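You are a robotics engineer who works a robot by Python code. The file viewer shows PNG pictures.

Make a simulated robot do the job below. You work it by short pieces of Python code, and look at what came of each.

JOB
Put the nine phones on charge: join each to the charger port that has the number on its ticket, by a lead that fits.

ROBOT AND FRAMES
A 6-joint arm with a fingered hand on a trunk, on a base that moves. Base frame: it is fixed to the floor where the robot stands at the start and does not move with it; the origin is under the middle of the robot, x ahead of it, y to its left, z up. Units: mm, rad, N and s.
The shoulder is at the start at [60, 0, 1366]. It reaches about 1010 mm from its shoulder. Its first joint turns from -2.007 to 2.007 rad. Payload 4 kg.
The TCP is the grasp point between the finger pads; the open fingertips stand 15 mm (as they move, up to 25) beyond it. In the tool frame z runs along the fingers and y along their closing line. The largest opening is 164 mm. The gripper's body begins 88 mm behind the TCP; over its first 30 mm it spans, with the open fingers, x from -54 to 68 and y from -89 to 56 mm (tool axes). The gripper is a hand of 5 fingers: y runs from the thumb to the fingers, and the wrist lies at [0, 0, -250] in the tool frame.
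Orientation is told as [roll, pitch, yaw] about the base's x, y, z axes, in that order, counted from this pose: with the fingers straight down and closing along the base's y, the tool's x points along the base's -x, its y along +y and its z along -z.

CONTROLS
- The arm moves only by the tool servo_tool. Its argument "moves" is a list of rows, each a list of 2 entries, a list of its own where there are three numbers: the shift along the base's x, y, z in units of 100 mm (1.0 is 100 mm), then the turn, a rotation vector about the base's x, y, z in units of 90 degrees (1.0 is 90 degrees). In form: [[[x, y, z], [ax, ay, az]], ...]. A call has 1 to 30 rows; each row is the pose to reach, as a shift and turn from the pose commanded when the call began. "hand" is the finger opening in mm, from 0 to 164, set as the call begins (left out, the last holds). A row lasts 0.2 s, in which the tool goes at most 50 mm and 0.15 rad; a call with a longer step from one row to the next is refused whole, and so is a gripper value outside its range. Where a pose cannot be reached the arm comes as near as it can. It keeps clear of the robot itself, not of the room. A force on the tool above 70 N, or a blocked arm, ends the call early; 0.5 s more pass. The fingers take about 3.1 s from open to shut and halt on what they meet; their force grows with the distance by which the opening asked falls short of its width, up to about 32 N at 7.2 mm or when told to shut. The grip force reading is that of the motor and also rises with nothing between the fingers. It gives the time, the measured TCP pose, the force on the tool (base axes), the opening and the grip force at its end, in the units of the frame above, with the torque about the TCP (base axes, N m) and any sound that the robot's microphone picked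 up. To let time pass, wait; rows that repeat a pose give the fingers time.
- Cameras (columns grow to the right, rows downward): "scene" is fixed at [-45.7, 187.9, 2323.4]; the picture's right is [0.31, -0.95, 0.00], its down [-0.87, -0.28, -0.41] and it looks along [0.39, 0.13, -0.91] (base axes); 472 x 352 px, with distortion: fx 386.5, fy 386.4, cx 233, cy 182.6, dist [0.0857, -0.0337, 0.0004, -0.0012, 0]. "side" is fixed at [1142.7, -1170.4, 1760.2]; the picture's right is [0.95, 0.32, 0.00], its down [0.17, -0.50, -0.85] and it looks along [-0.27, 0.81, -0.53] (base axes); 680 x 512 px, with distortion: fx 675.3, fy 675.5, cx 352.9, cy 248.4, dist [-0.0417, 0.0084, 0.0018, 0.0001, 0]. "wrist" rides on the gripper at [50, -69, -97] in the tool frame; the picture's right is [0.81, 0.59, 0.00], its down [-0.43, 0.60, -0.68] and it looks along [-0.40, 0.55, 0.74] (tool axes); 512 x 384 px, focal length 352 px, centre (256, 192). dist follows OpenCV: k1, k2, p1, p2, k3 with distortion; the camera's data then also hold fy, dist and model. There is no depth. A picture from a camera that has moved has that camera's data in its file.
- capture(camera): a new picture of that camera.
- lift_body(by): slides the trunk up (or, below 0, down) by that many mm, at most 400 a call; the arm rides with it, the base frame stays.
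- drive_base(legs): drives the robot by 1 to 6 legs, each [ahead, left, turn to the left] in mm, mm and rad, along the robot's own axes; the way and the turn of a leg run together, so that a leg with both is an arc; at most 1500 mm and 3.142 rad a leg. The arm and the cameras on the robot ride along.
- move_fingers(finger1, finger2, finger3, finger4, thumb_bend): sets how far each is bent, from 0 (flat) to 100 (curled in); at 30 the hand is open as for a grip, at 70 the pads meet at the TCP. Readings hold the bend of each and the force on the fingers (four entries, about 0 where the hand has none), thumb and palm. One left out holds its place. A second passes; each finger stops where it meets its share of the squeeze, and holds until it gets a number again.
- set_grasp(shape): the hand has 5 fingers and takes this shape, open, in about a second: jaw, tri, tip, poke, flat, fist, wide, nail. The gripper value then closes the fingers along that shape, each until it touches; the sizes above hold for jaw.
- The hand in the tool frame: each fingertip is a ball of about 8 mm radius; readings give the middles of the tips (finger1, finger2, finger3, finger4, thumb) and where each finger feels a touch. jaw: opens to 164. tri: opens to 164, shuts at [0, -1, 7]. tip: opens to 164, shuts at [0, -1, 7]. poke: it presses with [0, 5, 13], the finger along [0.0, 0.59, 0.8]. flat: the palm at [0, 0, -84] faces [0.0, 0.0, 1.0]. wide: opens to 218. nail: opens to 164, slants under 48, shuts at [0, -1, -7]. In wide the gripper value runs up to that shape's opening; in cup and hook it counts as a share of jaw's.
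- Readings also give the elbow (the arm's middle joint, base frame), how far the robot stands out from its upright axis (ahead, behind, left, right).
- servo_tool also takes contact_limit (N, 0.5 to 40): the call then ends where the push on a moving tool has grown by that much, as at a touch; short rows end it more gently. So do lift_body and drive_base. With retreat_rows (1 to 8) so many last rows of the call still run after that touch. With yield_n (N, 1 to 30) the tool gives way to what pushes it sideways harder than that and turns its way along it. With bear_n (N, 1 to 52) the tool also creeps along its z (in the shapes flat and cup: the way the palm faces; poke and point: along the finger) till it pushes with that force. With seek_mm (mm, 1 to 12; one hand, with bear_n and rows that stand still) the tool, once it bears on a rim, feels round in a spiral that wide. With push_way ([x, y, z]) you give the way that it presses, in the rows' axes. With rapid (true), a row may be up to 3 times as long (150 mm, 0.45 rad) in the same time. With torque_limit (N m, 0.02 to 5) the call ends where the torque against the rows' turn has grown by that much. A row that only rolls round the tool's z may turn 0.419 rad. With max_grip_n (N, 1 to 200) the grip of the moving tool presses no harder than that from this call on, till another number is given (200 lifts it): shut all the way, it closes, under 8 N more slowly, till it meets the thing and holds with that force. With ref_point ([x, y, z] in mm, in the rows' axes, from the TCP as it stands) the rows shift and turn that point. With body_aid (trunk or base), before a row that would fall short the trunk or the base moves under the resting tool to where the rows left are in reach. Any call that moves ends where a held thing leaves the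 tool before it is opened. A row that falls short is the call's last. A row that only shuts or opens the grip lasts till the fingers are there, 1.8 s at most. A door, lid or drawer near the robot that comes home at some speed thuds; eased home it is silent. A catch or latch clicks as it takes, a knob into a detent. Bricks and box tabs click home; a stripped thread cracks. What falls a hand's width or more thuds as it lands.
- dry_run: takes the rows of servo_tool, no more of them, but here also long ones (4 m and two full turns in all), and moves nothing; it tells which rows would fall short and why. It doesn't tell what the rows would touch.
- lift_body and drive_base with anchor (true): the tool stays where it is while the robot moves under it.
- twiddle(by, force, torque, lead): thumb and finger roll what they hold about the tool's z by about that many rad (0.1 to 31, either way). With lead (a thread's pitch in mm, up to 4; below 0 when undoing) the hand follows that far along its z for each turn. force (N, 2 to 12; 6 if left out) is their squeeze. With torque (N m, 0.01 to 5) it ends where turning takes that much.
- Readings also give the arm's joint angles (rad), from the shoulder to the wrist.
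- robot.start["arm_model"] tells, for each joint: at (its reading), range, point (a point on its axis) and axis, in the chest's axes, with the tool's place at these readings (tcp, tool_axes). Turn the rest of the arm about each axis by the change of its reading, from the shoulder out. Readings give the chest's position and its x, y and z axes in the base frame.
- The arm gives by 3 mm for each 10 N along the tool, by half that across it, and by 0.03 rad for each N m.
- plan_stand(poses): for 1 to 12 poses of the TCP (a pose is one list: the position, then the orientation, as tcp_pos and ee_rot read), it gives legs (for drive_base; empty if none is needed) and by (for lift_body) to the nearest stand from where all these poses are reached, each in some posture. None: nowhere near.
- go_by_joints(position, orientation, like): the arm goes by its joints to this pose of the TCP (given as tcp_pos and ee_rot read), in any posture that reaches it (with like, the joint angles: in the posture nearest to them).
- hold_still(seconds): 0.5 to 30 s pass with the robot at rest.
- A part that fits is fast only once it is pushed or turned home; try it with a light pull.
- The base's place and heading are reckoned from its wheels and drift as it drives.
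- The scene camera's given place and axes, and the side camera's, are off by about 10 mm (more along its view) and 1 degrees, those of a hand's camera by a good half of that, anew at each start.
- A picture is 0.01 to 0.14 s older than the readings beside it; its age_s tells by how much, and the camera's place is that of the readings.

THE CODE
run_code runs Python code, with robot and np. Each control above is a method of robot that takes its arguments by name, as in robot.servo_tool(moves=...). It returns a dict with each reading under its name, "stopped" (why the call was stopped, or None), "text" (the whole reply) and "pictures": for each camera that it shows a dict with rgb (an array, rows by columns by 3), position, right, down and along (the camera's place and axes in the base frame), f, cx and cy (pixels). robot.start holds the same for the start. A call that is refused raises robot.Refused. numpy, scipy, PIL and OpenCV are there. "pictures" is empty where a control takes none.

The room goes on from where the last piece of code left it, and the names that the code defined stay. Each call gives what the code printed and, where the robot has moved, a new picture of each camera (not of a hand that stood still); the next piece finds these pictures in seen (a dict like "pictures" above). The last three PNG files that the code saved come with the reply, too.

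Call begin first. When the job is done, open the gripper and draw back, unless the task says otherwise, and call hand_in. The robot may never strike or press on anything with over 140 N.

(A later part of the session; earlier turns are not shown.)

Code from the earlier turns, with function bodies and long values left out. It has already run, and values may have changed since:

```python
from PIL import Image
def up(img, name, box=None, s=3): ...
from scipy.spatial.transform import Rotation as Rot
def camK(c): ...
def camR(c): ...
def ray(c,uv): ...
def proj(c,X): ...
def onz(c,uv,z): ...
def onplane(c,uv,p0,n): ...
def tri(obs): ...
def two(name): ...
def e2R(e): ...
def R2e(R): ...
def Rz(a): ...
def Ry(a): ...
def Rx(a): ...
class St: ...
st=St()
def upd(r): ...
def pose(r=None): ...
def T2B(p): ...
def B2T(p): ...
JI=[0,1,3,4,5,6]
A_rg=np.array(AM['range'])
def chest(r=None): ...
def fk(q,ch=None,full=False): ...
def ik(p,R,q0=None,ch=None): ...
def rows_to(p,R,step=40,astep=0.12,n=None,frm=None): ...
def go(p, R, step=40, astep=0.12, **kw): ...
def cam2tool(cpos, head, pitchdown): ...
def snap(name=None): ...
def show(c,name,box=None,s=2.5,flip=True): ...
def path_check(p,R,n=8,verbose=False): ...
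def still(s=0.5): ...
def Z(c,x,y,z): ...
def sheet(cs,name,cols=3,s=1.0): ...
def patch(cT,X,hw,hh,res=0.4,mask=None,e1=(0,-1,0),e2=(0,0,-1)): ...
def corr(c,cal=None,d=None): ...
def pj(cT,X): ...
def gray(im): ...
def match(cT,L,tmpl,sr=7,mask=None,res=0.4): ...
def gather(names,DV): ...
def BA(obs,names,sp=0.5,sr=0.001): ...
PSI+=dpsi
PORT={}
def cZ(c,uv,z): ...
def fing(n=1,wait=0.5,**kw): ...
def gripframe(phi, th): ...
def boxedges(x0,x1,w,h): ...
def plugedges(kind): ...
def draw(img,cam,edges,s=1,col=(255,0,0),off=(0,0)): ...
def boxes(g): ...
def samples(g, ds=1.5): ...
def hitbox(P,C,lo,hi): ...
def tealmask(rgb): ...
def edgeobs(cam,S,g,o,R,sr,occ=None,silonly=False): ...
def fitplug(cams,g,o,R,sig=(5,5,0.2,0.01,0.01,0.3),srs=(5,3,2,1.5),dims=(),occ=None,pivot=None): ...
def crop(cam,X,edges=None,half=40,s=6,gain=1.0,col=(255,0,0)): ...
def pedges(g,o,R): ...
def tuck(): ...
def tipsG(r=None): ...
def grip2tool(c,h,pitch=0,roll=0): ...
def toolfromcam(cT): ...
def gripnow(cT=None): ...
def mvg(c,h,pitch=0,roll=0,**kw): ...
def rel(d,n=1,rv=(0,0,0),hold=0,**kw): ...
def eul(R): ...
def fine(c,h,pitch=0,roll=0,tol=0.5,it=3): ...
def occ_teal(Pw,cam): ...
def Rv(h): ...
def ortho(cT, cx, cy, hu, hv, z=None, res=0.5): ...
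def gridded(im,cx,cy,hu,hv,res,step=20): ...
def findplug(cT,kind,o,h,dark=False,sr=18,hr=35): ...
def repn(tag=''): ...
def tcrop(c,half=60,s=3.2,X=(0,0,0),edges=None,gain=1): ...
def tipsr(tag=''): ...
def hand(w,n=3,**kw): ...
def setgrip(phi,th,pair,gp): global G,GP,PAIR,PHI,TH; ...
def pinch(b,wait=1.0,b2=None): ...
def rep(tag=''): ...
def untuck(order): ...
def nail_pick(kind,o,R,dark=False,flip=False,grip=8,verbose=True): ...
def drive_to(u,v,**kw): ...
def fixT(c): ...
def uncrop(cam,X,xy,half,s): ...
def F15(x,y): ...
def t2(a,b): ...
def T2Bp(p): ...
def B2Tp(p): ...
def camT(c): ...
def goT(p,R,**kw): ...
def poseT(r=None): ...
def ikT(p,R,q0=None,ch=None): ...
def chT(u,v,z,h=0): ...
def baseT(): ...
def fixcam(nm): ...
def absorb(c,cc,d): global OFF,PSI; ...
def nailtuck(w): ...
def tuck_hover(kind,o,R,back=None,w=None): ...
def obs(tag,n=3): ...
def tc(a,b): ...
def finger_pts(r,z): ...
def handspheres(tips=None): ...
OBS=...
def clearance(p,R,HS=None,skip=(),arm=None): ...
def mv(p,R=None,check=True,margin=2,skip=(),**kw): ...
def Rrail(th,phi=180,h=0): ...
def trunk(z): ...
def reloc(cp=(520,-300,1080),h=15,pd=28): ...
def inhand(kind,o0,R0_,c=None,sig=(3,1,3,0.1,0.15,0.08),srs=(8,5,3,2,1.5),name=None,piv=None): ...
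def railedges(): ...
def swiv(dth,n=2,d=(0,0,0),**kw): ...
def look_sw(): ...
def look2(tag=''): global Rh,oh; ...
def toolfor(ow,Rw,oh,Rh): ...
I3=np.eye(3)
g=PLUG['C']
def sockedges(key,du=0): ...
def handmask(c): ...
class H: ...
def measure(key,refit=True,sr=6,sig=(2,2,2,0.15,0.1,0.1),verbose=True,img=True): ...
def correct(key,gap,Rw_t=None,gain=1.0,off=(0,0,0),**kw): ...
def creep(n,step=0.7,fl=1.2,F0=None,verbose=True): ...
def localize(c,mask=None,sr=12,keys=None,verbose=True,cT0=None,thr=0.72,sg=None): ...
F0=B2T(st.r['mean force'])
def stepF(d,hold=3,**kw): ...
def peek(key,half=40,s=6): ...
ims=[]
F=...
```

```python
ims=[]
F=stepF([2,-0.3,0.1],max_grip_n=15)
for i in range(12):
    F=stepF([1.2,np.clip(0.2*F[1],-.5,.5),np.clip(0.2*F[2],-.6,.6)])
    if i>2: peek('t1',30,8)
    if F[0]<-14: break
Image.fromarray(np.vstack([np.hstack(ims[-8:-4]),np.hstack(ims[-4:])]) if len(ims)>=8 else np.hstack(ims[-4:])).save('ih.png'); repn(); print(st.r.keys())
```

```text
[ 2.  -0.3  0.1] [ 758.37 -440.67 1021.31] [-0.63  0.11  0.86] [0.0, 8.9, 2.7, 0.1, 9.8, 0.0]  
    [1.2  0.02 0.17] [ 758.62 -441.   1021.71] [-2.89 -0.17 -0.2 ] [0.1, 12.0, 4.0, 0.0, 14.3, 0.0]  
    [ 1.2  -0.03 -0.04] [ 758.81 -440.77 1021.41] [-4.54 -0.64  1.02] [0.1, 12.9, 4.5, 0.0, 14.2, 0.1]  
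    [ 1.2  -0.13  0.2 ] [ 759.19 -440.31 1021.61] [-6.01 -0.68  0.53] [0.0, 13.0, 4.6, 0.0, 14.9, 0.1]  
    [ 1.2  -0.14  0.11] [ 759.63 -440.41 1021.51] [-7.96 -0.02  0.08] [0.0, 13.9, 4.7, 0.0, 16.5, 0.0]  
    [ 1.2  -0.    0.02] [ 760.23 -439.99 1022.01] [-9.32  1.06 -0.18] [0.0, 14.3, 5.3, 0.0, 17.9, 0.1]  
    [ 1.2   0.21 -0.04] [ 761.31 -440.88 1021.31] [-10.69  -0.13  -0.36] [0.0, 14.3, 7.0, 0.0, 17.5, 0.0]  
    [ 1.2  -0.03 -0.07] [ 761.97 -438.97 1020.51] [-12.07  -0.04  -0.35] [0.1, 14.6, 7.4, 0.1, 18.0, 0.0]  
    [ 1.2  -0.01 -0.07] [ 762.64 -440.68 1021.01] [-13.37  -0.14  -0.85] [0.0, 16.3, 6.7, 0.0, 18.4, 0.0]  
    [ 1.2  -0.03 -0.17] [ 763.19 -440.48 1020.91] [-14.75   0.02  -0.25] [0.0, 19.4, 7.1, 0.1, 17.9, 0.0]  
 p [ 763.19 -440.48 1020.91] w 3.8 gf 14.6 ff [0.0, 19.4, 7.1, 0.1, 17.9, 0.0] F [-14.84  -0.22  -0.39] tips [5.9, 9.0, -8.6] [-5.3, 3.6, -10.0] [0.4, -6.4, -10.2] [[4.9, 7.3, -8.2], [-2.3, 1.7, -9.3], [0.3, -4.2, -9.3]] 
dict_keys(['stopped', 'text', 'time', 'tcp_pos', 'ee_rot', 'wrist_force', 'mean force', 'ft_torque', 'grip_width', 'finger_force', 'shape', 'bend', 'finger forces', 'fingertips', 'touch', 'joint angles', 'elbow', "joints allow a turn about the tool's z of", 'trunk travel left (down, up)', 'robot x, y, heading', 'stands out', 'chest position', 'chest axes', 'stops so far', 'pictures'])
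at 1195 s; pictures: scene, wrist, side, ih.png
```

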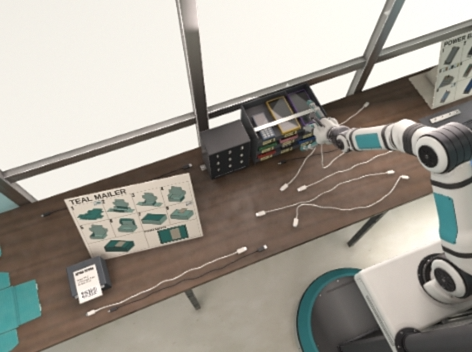

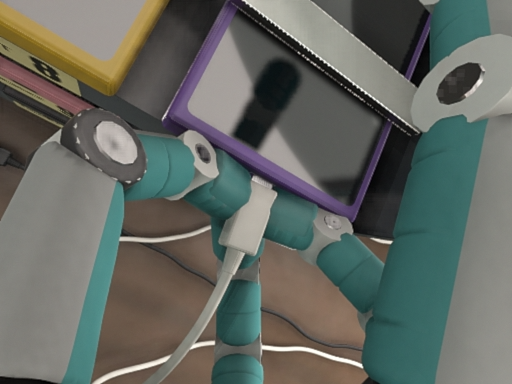

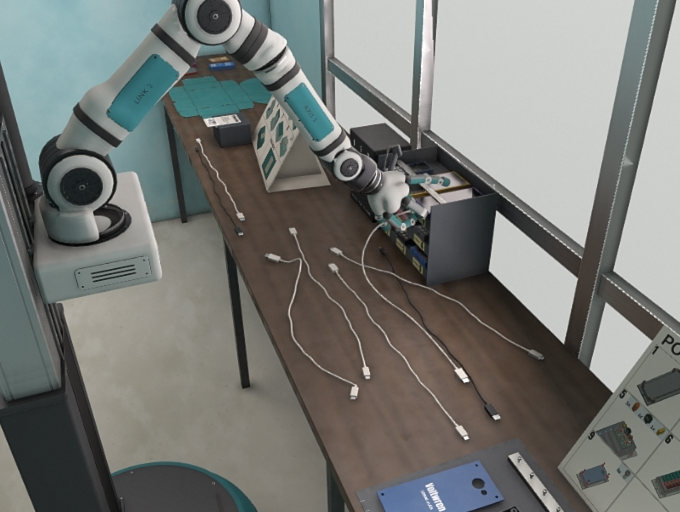

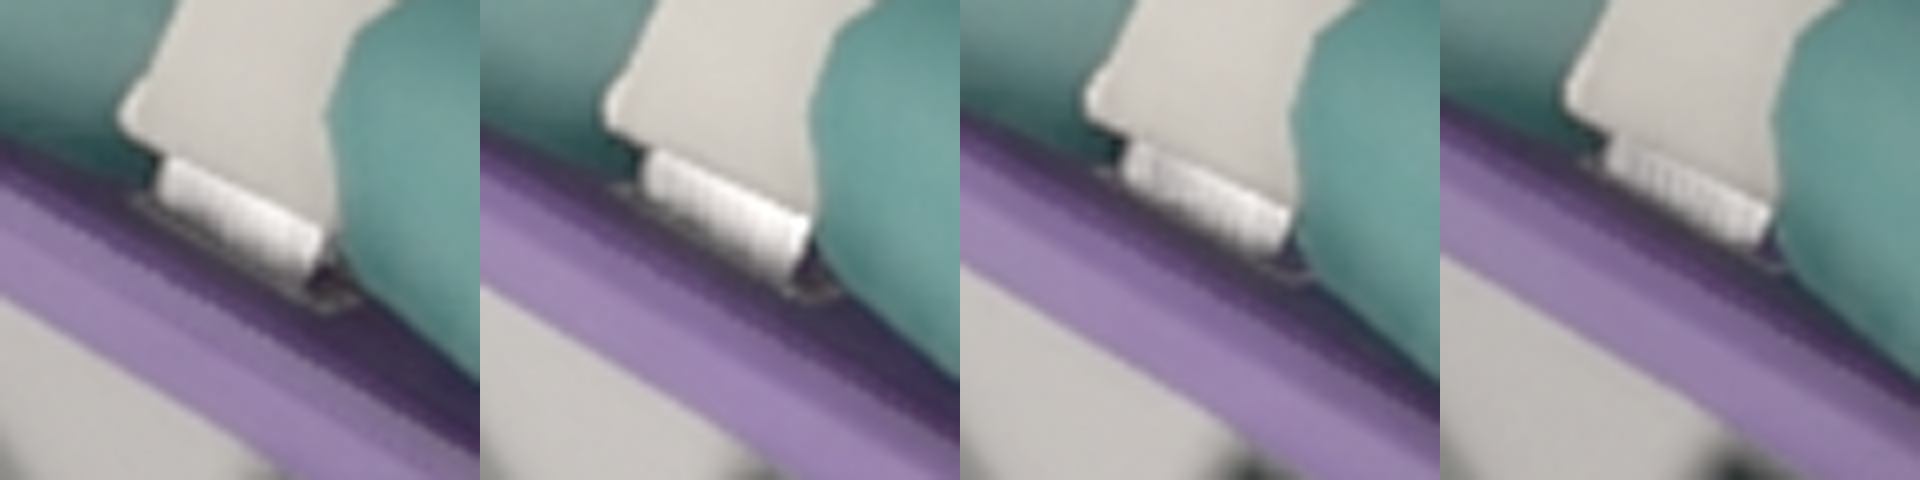

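```python
ims=[]
def unload(F0,tol=0.7,n=10,k=0.45,**kw):
    for i in range(n):
        F=B2T(st.r['mean force'])-F0
        if np.abs(F).max()<tol: break
        stepF(np.clip(np.array([k*F[0],0.25*F[1],0.25*F[2]]),-3,3),**kw)
    return F
unload(F0,max_grip_n=6); peek('t1',40,6)
hand(18,6); repn('open'); peek('t1',40,6)
hand(28,6); repn('open'); peek('t1',40,6)
Image.fromarray(np.hstack(ims)).save('ih.png')
```

```text
[-3.    0.   -0.06] [ 762.98 -440.57 1021.41] [-9.73  0.73 -0.73] [0.0, 11.1, 1.7, 0.0, 8.5, 0.0]  
    [-3.    0.18 -0.18] [ 762.29 -440.78 1020.91] [-4.26 -0.59  0.4 ] [0.1, 7.8, 1.6, 0.0, 6.4, 0.0]  
    [-1.92 -0.15  0.1 ] [ 762.09 -439.45 1022.71] [-1.7  -0.67 -0.36] [0.0, 6.1, 1.5, 0.1, 5.3, 0.0]  
    [-0.77 -0.17 -0.09] [ 761.73 -439.42 1022.61] [-1.14 -1.46 -0.5 ] [0.1, 6.3, 1.3, 0.1, 4.9, 0.0]  
    [-0.51 -0.36 -0.12] [ 761.65 -439.35 1022.61] [-0.47 -1.46  0.42] [0.0, 6.2, 1.3, 0.0, 5.0, 0.0]  
    [-0.21 -0.37  0.1 ] [ 760.79 -440.72 1020.91] [ 0.07 -0.7  -1.24] [0.0, 5.2, 1.5, 0.0, 5.2, 0.0]  
    [ 0.03 -0.18 -0.31] [ 761.01 -440.77 1020.71] [-1.27  0.16 -0.44] [0.0, 5.8, 1.8, 0.1, 5.7, 0.1]  
    [-0.57  0.04 -0.11] [ 758.99 -439.76 1022.31] [ 0.05 -1.05  0.12] [0.0, 6.6, 1.7, 0.0, 4.5, 0.0]  
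    [ 0.02 -0.26  0.03] [ 758.92 -439.7  1022.41] [ 2.06 -1.66 -0.37] [0.1, 6.4, 1.3, 0.0, 4.4, 0.0]  
    [ 0.92 -0.41 -0.09] [ 760.56 -441.17 1021.31] [0.68 0.37 0.32] [0.0, 5.5, 1.2, 0.0, 5.6, 0.0]  
open p [ 760.39 -440.9  1021.21] w 17.3 gf 0.1 ff [0.0, 0.0, 0.0, 0.1, 0.0, 0.0] F [-0.22  0.16  0.04] tips [10.5, 12.8, -6.9] [-10.1, 14.4, -6.6] [-0.6, -16.5, -8.0] [] 
open p [ 760.39 -440.9  1021.21] w 27.6 gf 0.0 ff [0.1, 0.0, 0.1, 0.0, 0.0, 0.1] F [ 0.02 -0.2  -0.1 ] tips [13.2, 18.3, -7.4] [-13.0, 16.9, -8.3] [-0.3, -21.6, -8.8] []
at 1209 s; pictures: scene, wrist, side, ih.png
```

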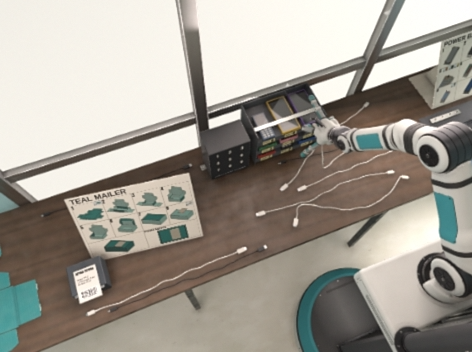

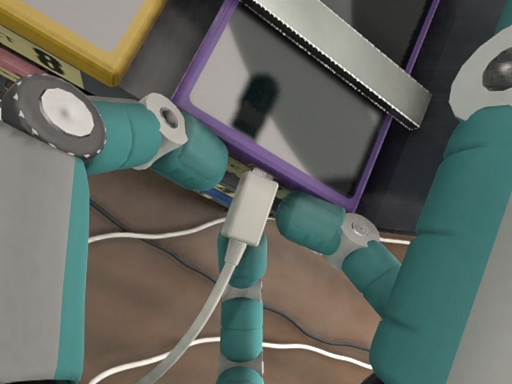

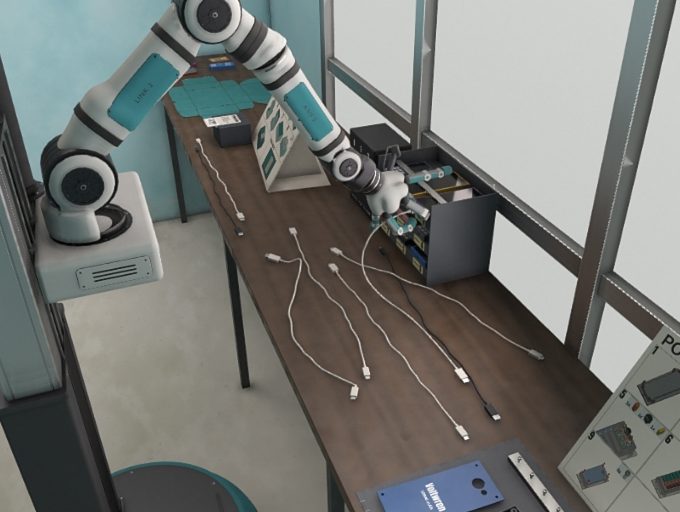

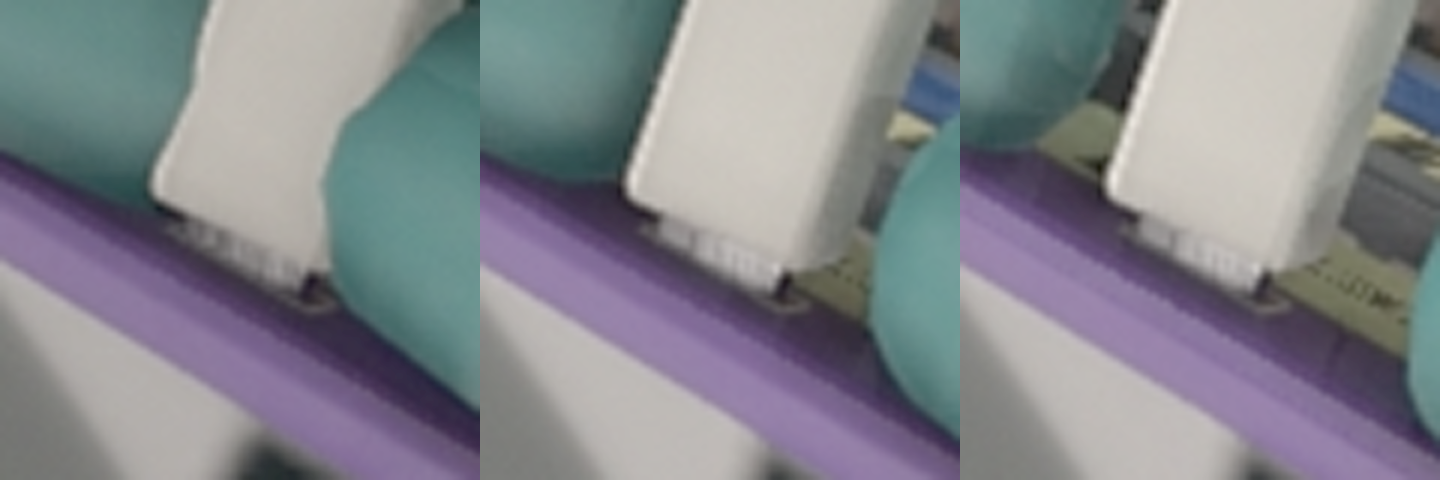

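```python
p,R=poseT(); rel(-R[:,2]*8,2,hold=1,hand=40); rel(-R[:,2]*25+[0,0,10],3,hold=3,hand=70); still(1)
cs=[]
def lookloc(name=None,sr=8):
    c=snap(name); cc,d=localize(c,mask=handmask(c),sr=sr); return c,(cc or corr(c))
c,cT=lookloc(); cs.append(cT)
p,R=poseT(); 
# hand horizontal, thumb on top: the regrasp orientation
def Rins(pitch=8,yaw=0,roll=0):
    # tool z forward (+u) pitched down; tool -y (thumb) up
    R=np.array([[0,-1,0],[0,0,-1],[1,0,0]],float).T
    return Rz(np.radians(yaw))@Ry(np.radians(pitch))@Rx(np.radians(roll))@R
print(Rins(0),np.linalg.det(Rins(0)))
print(ikT([700,-440,1060],Rins(15)), path_check(T2Bp([690,-440,1075]),Rz(PSI)@Rins(20),verbose=True))
o1,R1,_,info=fitplug([cT],g,PORT['t1']-[3,0,0],I3,sig=(3,1,1,.15,.15,.15),srs=(4,3,2,1.5),occ=occ_teal); print(o1-PORT['t1'],eul(R1),info['n'],info['rms'])
Image.fromarray(np.hstack([crop(cT,o1-[10,0,0],e,50,7,1.5)[::-1,::-1] for e in(None,sockedges('t1')+pedges(g,o1,R1))])).save('ih.png')
```

```text
localize ['td8', 't9', 'td4', 'td5'] rms 0.27 d [0.31 2.51 4.29] [ 0.03 -0.03  0.01]
[[ 0.  0.  1.]
 [-1.  0.  0.]
 [ 0. -1.  0.]] 1.0
[-0.05  0.57  0.    2.05 -0.08 -0.36  2.18] 0.0
[-0.05  0.56  0.    2.09 -0.1  -0.45  2.35] 0.0
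[-0.05  0.56  0.    2.12 -0.09 -0.53  2.49] 0.0
[-0.05  0.56  0.    2.16 -0.07 -0.62  2.62] 0.0
[-0.06  0.57  0.    2.19 -0.03 -0.71  2.74] 0.0
[-0.07  0.57  0.    2.22  0.02 -0.79  2.86] 0.0
[-0.09  0.58  0.    2.25  0.07 -0.87  2.98] 0.0
[-0.16  0.58  0.    2.26  0.25 -0.91  3.  ] 20.5
(array([-0.16,  0.69,  0.  ,  2.21,  0.24, -1.06,  3.  ]), np.float64(26.585426140697262)) (np.float64(20.464088755187895), np.float64(0.21819523298453025), array([-0.16,  0.58,  0.  ,  2.26,  0.25, -0.91,  3.  ]))
[-5.32  0.6   9.5 ] [-13.7   11.24   1.49] 56 0.85
at 1212 s; pictures: scene, wrist, side, ih.png
```

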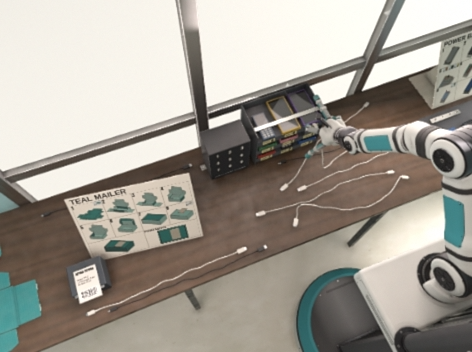

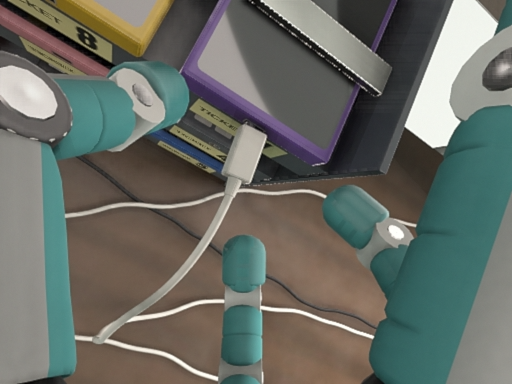

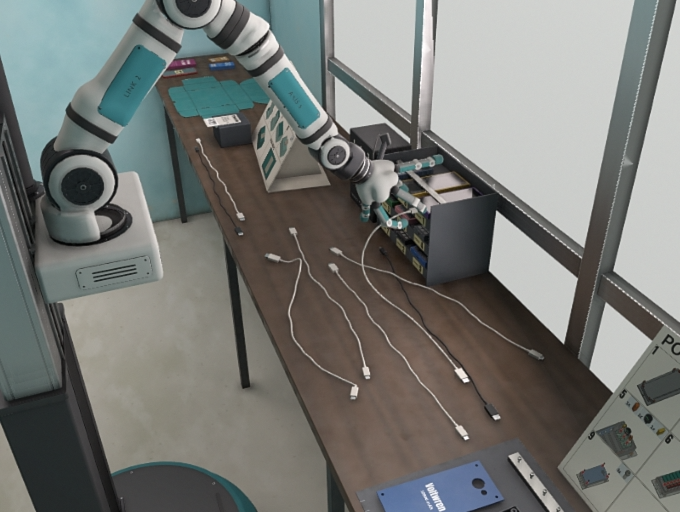

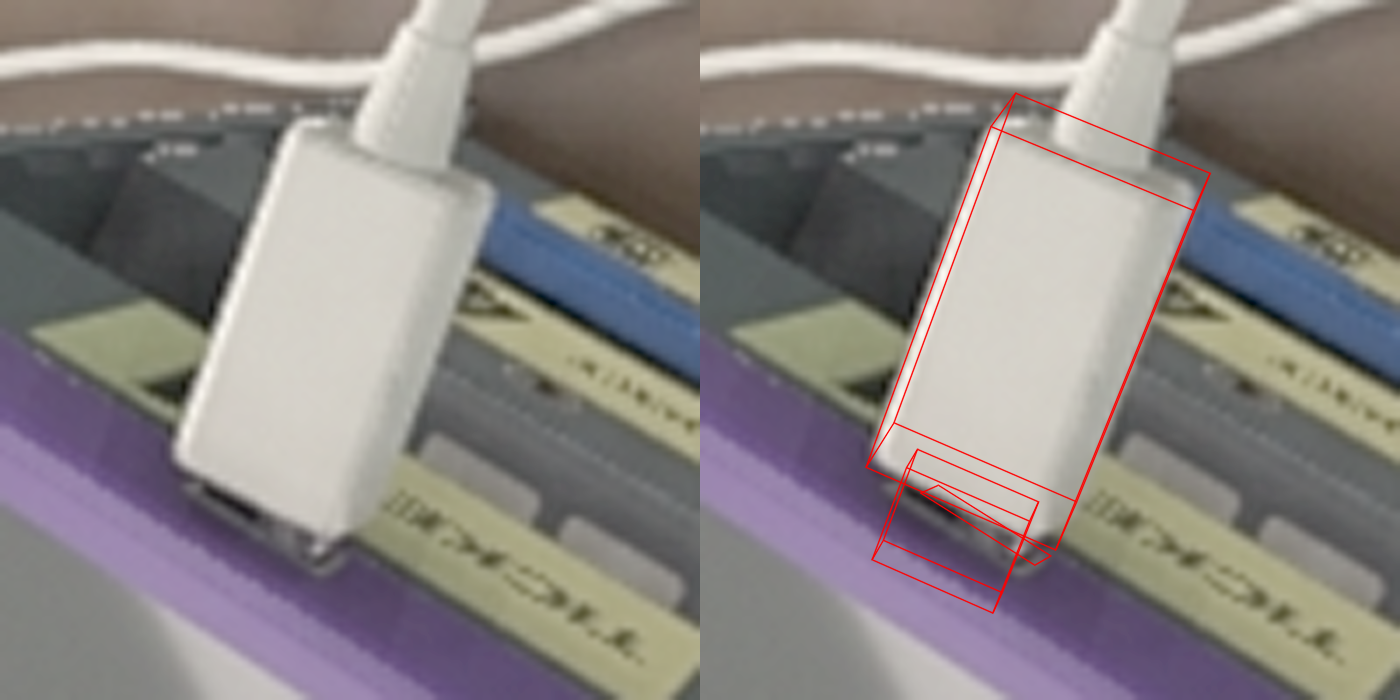

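```python
print(A_rg, baseT())
def allik(p,R,ch):
    out=[]
    for q0 in ([0,.8,0,1.9,0,-1,2.9],[0,.8,0,1.9,0,-1,-2.9],[0,.8,0,1.9,2.9,1,0],[0,.8,0,1.9,-2.9,1,0],[0,.8,0,1.9,1,-1,2],[0,.8,0,1.9,-1,-1,-2]):
        q,e=ikT(p,R,q0,ch)
        if e<0.5 and not any(np.abs(q-x).max()<0.05 for x in out): out.append(q)
    return out
def marg(q): return float(np.minimum(q-A_rg[:,0],A_rg[:,1]-q)[JI].min())
for bu,bv,cz in ((18,-489,1270),(18,-350,1270),(18,-600,1270),(-20,-600,1150),(-60,-250,1150),(-60,-350,1150),(-20,-489,1150)):
    print('base',bu,bv,cz)
    for key,pit in (('t1',8),('t7',10),('t5',10),('p7',10),('p3',8)):
        R=Rins(pit); p=PORT[key]+[-22,0,0]; s=allik(p,R,chT(bu,bv,cz))
        print('   ',key,[(x.round(2).tolist(),round(marg(x),2)) for x in s])
```

```text
[[-1.95  1.95]
 [-0.31  2.71]
 [ 0.    0.  ]
 [ 0.03  2.57]
 [-2.86  2.86]
 [-1.41  1.41]
 [-3.    3.  ]] [  19.1  -487.47    0.05]
base 18 -489 1270
    t1 []
    t7 [([-0.51, 1.3, 0.0, 1.6, -2.6, 1.18, -0.13], 0.23)]
    t5 []
    p7 [([-0.82, 1.51, 0.0, 1.01, 1.01, -1.01, 2.62], 0.38), ([-0.82, 1.51, 0.0, 1.01, -2.13, 1.01, -0.52], 0.4)]
    p3 [([-0.7, 1.11, 0.0, 1.56, 0.8, -1.08, 2.81], 0.19), ([-0.7, 1.11, 0.0, 1.56, -2.34, 1.08, -0.33], 0.33)]
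base 18 -350 1270
    t1 []
    t7 []
    t5 []
    p7 [([-0.64, 1.34, 0.0, 1.45, 0.71, -1.12, 2.91], 0.09), ([-0.64, 1.34, 0.0, 1.45, -2.43, 1.12, -0.23], 0.29)]
    p3 [([-0.47, 1.01, 0.0, 1.84, 0.51, -1.17, 3.0], 0.0), ([-0.47, 1.01, 0.0, 1.84, -2.63, 1.17, -0.14], 0.23)]
base 18 -600 1270
    t1 [([-0.36, 0.94, 0.0, 1.93, -2.75, 1.18, -0.1], 0.11)]
    t7 [([-0.69, 1.37, 0.0, 1.36, 0.78, -1.09, 2.86], 0.15), ([-0.69, 1.37, 0.0, 1.36, -2.36, 1.09, -0.29], 0.32)]
    t5 [([-0.36, 1.27, 0.0, 1.71, -2.76, 1.24, -0.06], 0.1)]
    p7 []
    p3 [([-0.83, 1.25, 0.0, 1.22, 1.03, -1.02, 2.58], 0.39), ([-0.83, 1.25, 0.0, 1.22, -2.11, 1.02, -0.56], 0.39)]
base -20 -600 1150
    t1 [([-0.34, 0.68, 0.0, 1.94, 0.41, -0.94, 2.94], 0.06), ([-0.33, 0.69, 0.0, 1.94, -2.73, 0.94, -0.2], 0.13)]
    t7 [([-0.65, 1.12, 0.0, 1.47, 0.8, -0.98, 2.75], 0.25), ([-0.65, 1.12, 0.0, 1.47, -2.34, 0.98, -0.39], 0.44)]
    t5 [([-0.33, 0.98, 0.0, 1.81, -2.77, 1.07, -0.13], 0.1)]
    p7 [([-0.88, 1.62, 0.0, 0.41, 1.41, -0.88, 2.03], 0.38), ([-0.88, 1.63, 0.0, 0.41, -1.73, 0.88, -1.11], 0.37)]
    p3 [([-0.79, 1.06, 0.0, 1.24, 1.1, -0.91, 2.41], 0.5), ([-0.79, 1.06, 0.0, 1.24, -2.04, 0.91, -0.73], 0.5)]
base -60 -250 1150
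    t1 [([0.36, 0.77, 0.0, 1.77, -0.48, -0.87, -2.87], 0.13), ([0.36, 0.77, 0.0, 1.77, 2.67, 0.87, 0.27], 0.2)]
    t7 []
    t5 [([0.36, 1.05, 0.0, 1.64, -0.43, -0.98, -2.95], 0.05), ([0.36, 1.05, 0.0, 1.64, 2.71, 0.98, 0.19], 0.15)]
    p7 [([-0.4, 1.06, 0.0, 1.61, 0.49, -0.97, 2.92], 0.08), ([-0.4, 1.06, 0.0, 1.61, -2.65, 0.97, -0.22], 0.21)]
    p3 [([-0.22, 0.77, 0.0, 1.84, 0.28, -0.91, 3.0], 0.0), ([-0.22, 0.77, 0.0, 1.84, -2.86, 0.91, -0.14], 0.0)]
base -60 -350 1150
    t1 []
    t7 []
    t5 []
    p7 [([-0.56, 1.14, 0.0, 1.42, 0.72, -0.92, 2.77], 0.24), ([-0.56, 1.14, 0.0, 1.42, -2.43, 0.92, -0.38], 0.44)]
    p3 [([-0.4, 0.82, 0.0, 1.72, 0.52, -0.89, 2.85], 0.15), ([-0.4, 0.82, 0.0, 1.72, -2.62, 0.89, -0.29], 0.24)]
base -20 -489 1150
    t1 []
    t7 [([-0.47, 1.02, 0.0, 1.71, 0.55, -1.03, 2.93], 0.08), ([-0.47, 1.02, 0.0, 1.7, -2.59, 1.03, -0.21], 0.27)]
    t5 []
    p7 [([-0.78, 1.26, 0.0, 1.15, 1.04, -0.93, 2.52], 0.49), ([-0.78, 1.26, 0.0, 1.15, -2.1, 0.93, -0.62], 0.49)]
    p3 [([-0.65, 0.89, 0.0, 1.58, 0.85, -0.93, 2.65], 0.35), ([-0.65, 0.89, 0.0, 1.58, -2.29, 0.93, -0.49], 0.48)]
at 1212 s; pictures: none, as the robot has not moved
```

```python
OBS['fix']=([690,-455,1005],[769,-425,1042]); OBS['fixcable']=([630,-500,850],[720,-420,1030])
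p,R=poseT(); mv(p+[-10,0,60],R,skip=('fix','fixcable')); hand(150,12); still(0.5); print(st.r['fingertips'])
X=PORT['t1']-[12,0,0]; HS=handspheres(); cand=[]
for az in (-70,-50,-30,0,30,50,70):
  for el in (10,25,45,65,80):
    best=None
    for dist in (130,160,190,220):
      for roll in range(-180,180,30):
        al=np.array([np.cos(np.radians(az))*np.cos(np.radians(el)),np.sin(np.radians(az))*np.cos(np.radians(el)),-np.sin(np.radians(el))])
        p,R=cam2tool(X-al*dist,np.radians(az),np.radians(el)); Q=Rot.from_rotvec(al*np.radians(roll)).as_matrix(); cp=X-al*dist; p=cp+Q@(p-cp); R=Q@R
        if clearance(p,R,HS)[0]<12: continue
        q,e=ikT(p,R)
        if e<0.5 and marg(q)>0.1 and q[5]<-0.25: best=(az,el,dist,roll,p,R,q); break
      if best: break
    if best: cand.append(best); print(best[:4],best[6].round(2))
```

```text
[[113.4, -37.3, -11.2], [49.3, 67.4, 6.5], [-49.0, 66.7, 5.6], [-112.8, -35.6, -9.8], [-0.8, -82.5, 6.4]]
(-70, 10, 220, 60) [-0.48  0.78  0.    1.83  1.32 -0.87  0.08]
(-70, 25, 220, 60) [-0.4   0.63  0.    1.88  1.41 -0.59  0.05]
(-70, 65, 220, 150) [-0.45  0.76  0.    1.64  1.68 -1.07  1.45]
(-70, 80, 190, -180) [-0.38  0.91  0.    1.29  2.14 -1.23  1.48]
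(-50, 65, 220, -180) [-0.46  0.77  0.    1.67  1.66 -1.13  1.74]
(-50, 80, 190, -180) [-0.36  0.74  0.    1.61  1.89 -0.91  1.5 ]
(-30, 65, 220, -150) [-0.45  0.74  0.    1.69  1.71 -1.11  1.95]
(-30, 80, 190, -150) [-0.36  0.77  0.    1.54  1.98 -0.98  1.58]
(0, 25, 220, 30) [ 0.07  0.48  0.    1.95 -2.16 -0.46  1.92]
(0, 45, 220, -60) [-0.34  0.65  0.    1.64  2.25 -0.98  2.63]
(0, 65, 220, -120) [-0.37  0.61  0.    1.84  1.64 -0.89  2.12]
(0, 80, 190, -120) [-0.33  0.72  0.    1.6   2.   -0.89  1.61]
(30, 10, 190, 0) [ 0.12  0.58  0.    1.93 -1.79 -0.38  0.64]
(30, 25, 190, 0) [ 0.05  0.59  0.    1.75 -2.7  -0.52  1.59]
(30, 45, 190, -30) [-0.14  0.63  0.    1.61  2.71 -0.71  2.06]
(30, 65, 220, -90) [-0.26  0.52  0.    1.88  1.74 -0.62  2.01]
(30, 80, 190, -90) [-0.29  0.69  0.    1.61  2.08 -0.81  1.54]
(50, 10, 190, 30) [ 0.28  0.89  0.    1.41 -2.24 -1.13  1.1 ]
(50, 25, 190, 30) [ 0.2   0.87  0.    1.3  -2.53 -1.16  1.45]
(50, 65, 220, -90) [-0.13  0.46  0.    1.99  1.25 -0.31  2.16]
(50, 80, 190, -60) [-0.28  0.75  0.    1.46  2.3  -0.93  1.45]
(70, 65, 190, -30) [-0.16  0.71  0.    1.45  2.64 -0.84  1.32]
(70, 80, 190, -60) [-0.23  0.64  0.    1.65  2.17 -0.64  1.28]
at 1218 s; pictures: scene, wrist, side
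```

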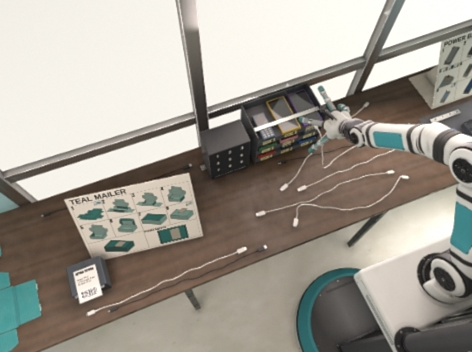

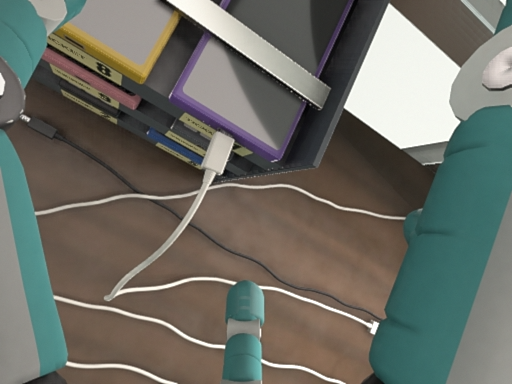

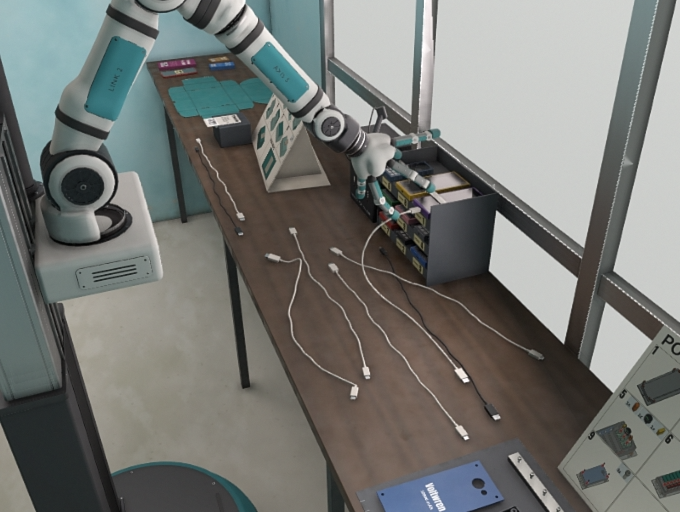

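```python
cs=[cT]; c,cT=lookloc(); cs.append(cT)
p,R=poseT(); mv([640,-400,1170],R)
cd={x[:2]:x for x in cand}; _,_,_,_,p,R,q=cd[(-70,25)]
mv([620,-340,1130],R); mv(p,R); still(0.8); c,cT=lookloc('fx_a'); cs.append(cT); show(c,'a.png',s=2)
sc=fixcam('side'); uv=pj(sc,PORT['t1']); print(uv); up(sc['rgb'],'side.png',box=(int(uv[0]-50),int(uv[1]-35),int(uv[0]+30),int(uv[1]+35)),s=10)
Image.fromarray(np.hstack([crop(cT,PORT['t1']-[12,0,0],e,40,9,1.5)[::-1,::-1] for e in(None,sockedges('t1')+pedges(g,PORT['t1']-[2.5,0,0],I3))])).save('ih.png')
```

```text
localize ['t8', 'td8', 'td1', 't9', 'td9', 'td5'] rms 0.36 d [-0.03  3.5   1.33] [-0.11 -0.02 -0.09]
localize ['t8', 'td8', 'td1', 't9', 'td9', 't4', 'td4', 'td5'] rms 0.23 d [-0.56  3.54  1.43] [-0.14 -0.06  0.01]
[420.66 209.69]
at 1224 s; pictures: scene, wrist, side, a.png, side.png, ih.png
```

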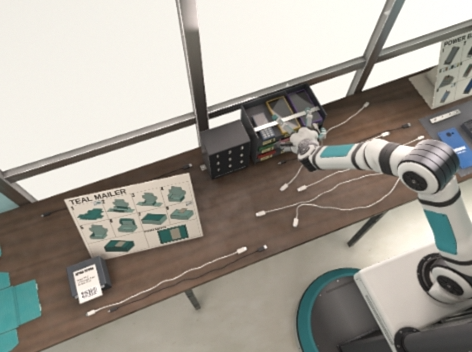

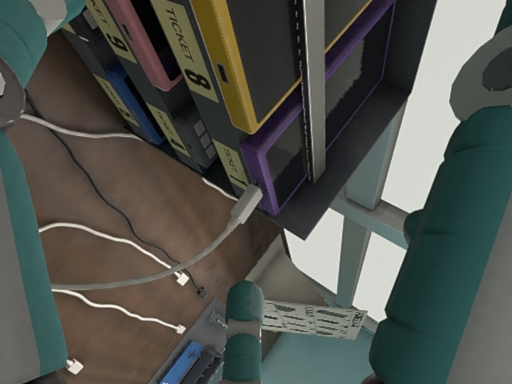

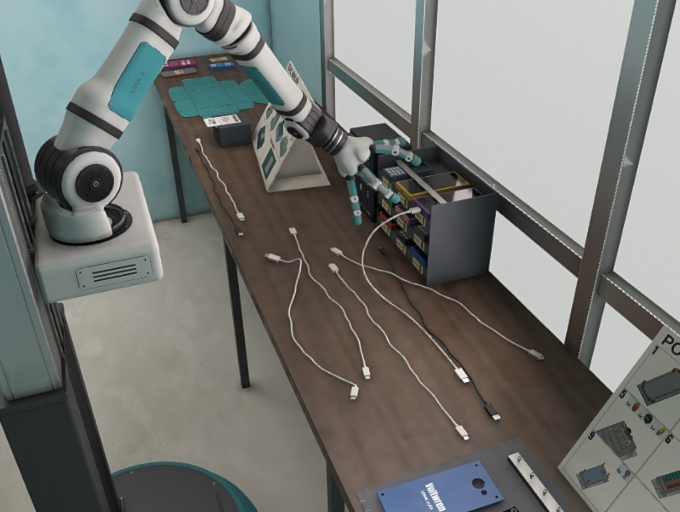

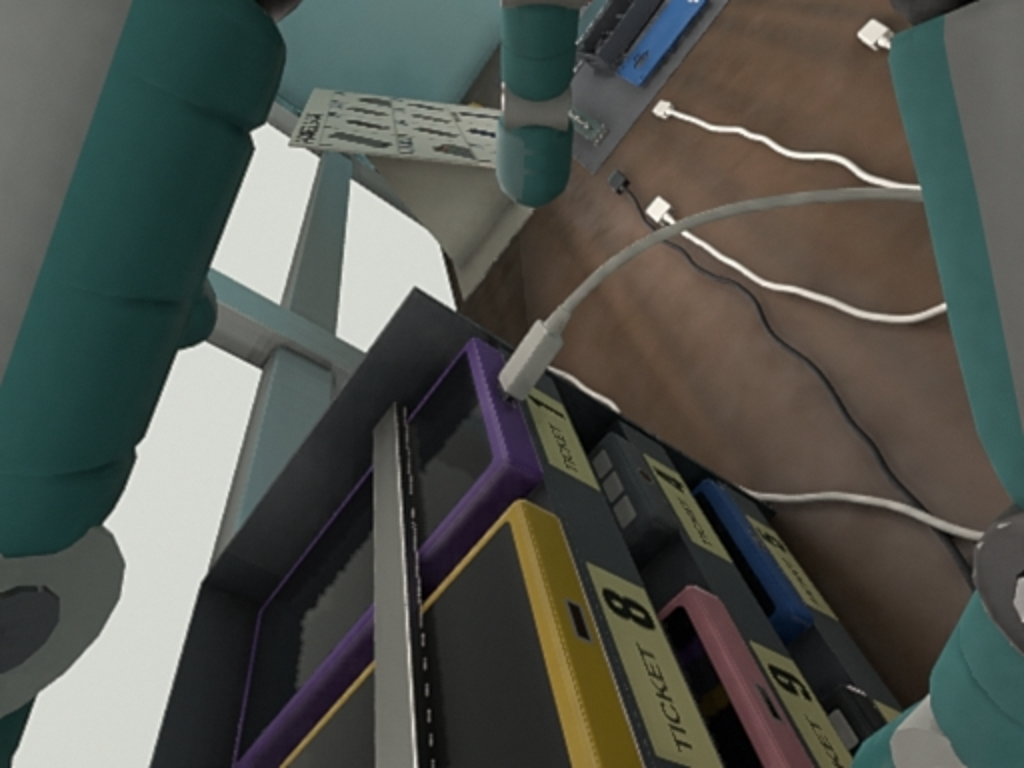

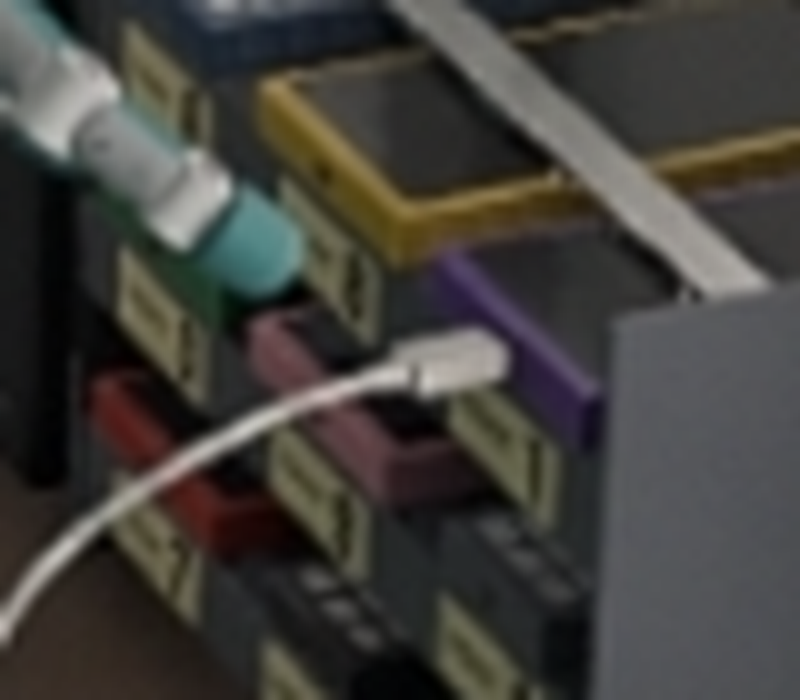

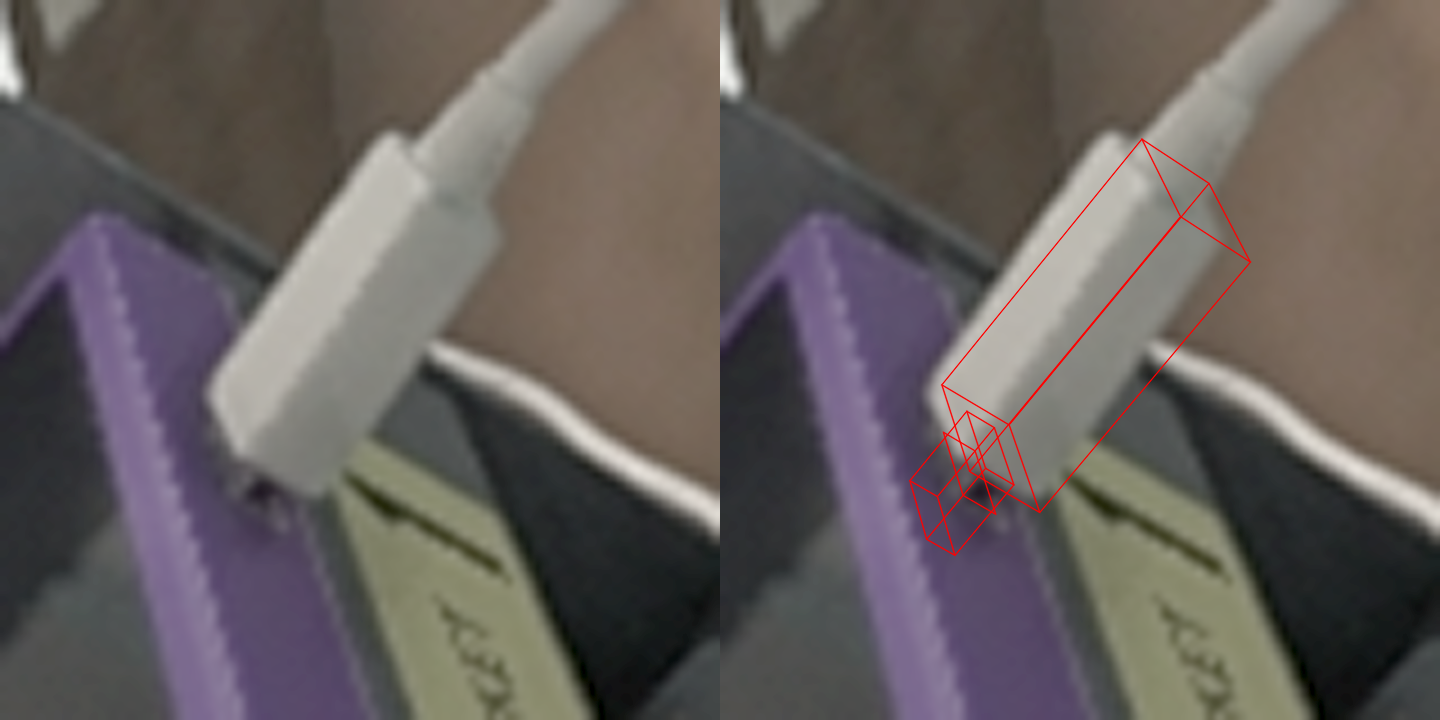

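```python
g2=dict(g); g2['h']=7.5
for i,c_ in enumerate(cs): print(c_['position'])
o1,R1=PORT['t1']+[-2,0,1.5],Rx(np.radians(-5))
for it in range(2):
    o1,R1,g2,info=fitplug(cs,g2,o1,R1,sig=(3,2,2,.2,.2,.2),srs=(3,2,1.5,1.2),dims=('L','w','h'),occ=occ_teal); print(o1-PORT['t1'],eul(R1),{k:round(v,2) for k,v in g2.items() if k!='n'},info['n'],info['rms'])
Image.fromarray(np.vstack([np.hstack([crop(c_,o1-[10,0,0],e,35,8,1.5)[::-1,::-1] for c_ in cs]) for e in(None,sockedges('t1')+pedges(g2,o1,R1))])).save('ih.png')
```

```text
[ 712.59 -401.03 1183.03]
[ 703.09 -398.12 1242.18]
[ 694.25 -245.29 1131.59]
[-2.04 -0.58  0.43] [-0.12  3.    4.57] {'L': np.float64(23.81), 'w': np.float64(12.97), 'h': np.float64(6.76), 'l': 7, 'mw': 8.2, 'mh': 2.6} 202 0.43
[-1.88 -1.02  0.27] [1.77 2.39 5.31] {'L': np.float64(23.76), 'w': np.float64(13.99), 'h': np.float64(6.65), 'l': 7, 'mw': 8.2, 'mh': 2.6} 196 0.57
at 1224 s; pictures: ih.png
```

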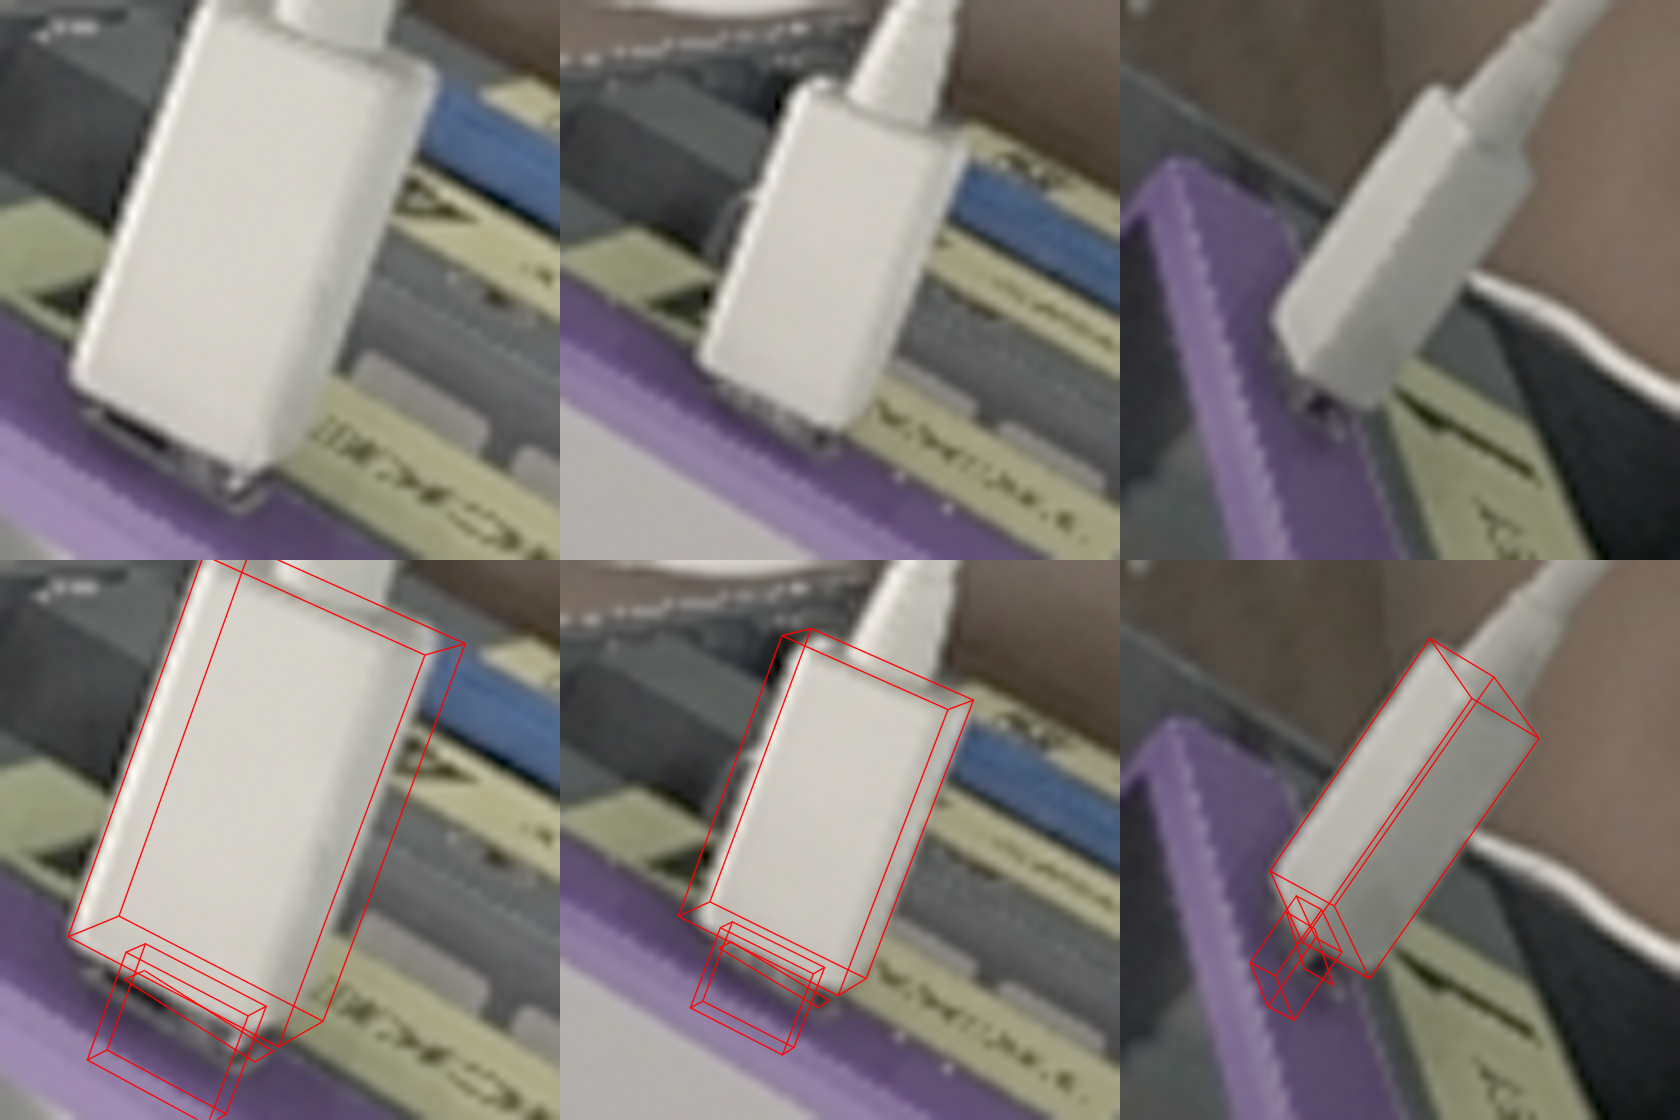

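```python
p,R=poseT(); mv([600,-330,1140],R); 
upd(robot.set_grasp(shape='tip')); hand(6,12,max_grip_n=200); still(0.5); TIPC=np.array(st.r['fingertips']); print(TIPC,st.r['bend'])
hand(18,6); still(0.5); TIP18=np.array(st.r['fingertips']); print(TIP18)
hand(50,8); still(0.5); TIP50=np.array(st.r['fingertips']); print(TIP50)
GPT=np.array([0,-1,6.5])
for pit in (0,3,6,9,12):
    R=Rins(pit); out=[]
    for T_ in (TIPC,TIP18):
        p=PORT['t7']-[15,0,0]-R@GPT; HS=handspheres(T_); out+=[clearance(p,R,HS,skip=[k for k in OBS if k!='table']),clearance(p,R,HS,skip=['table','fix','fixcable'])]
    print(pit,out)
```

```text
[[ 113.4  -37.3  -11.2]
 [   6.6    8.7    6.5]
 [  -6.1    9.2    6.9]
 [-113.3  -37.7  -11.5]
 [  -0.4  -10.9    7. ]] [0.0, 68.0, 68.0, 0.0, 69.0]
[[ 113.4  -37.3  -11.2]
 [  10.4   12.7    6.7]
 [  -9.9   13.5    6.1]
 [-113.3  -37.7  -11.5]
 [  -0.1  -16.4    7. ]]
[[ 113.4  -37.3  -11.2]
 [  20.4   27.1    6.5]
 [ -20.3   27.6    6.8]
 [-113.3  -37.7  -11.5]
 [   0.2  -33.4    7. ]]
0 [(-11.3, 'table', 'wrist'), (6.3, 'rack', 'thumb_bend.2'), (-11.3, 'table', 'wrist'), (6.3, 'rack', 'thumb_bend.2')]
3 [(2.1, 'table', 'wrist'), (5.8, 'rack', 'thumb_bend.2'), (2.1, 'table', 'wrist'), (5.5, 'rack', 'thumb_bend.2')]
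6 [(12.7, 'table', 'finger2.0'), (5.3, 'rack', 'thumb_bend.2'), (7.5, 'table', 'finger3.0'), (4.7, 'rack', 'thumb_bend.2')]
9 [(15.4, 'table', 'finger2.0'), (4.8, 'rack', 'thumb_bend.2'), (10.3, 'table', 'finger3.0'), (3.9, 'rack', 'thumb_bend.2')]
12 [(18.2, 'table', 'finger2.0'), (4.3, 'rack', 'thumb_bend.2'), (13.1, 'table', 'finger3.0'), (3.1, 'rack', 'thumb_bend.2')]
at 1238 s; pictures: scene, wrist, side
```

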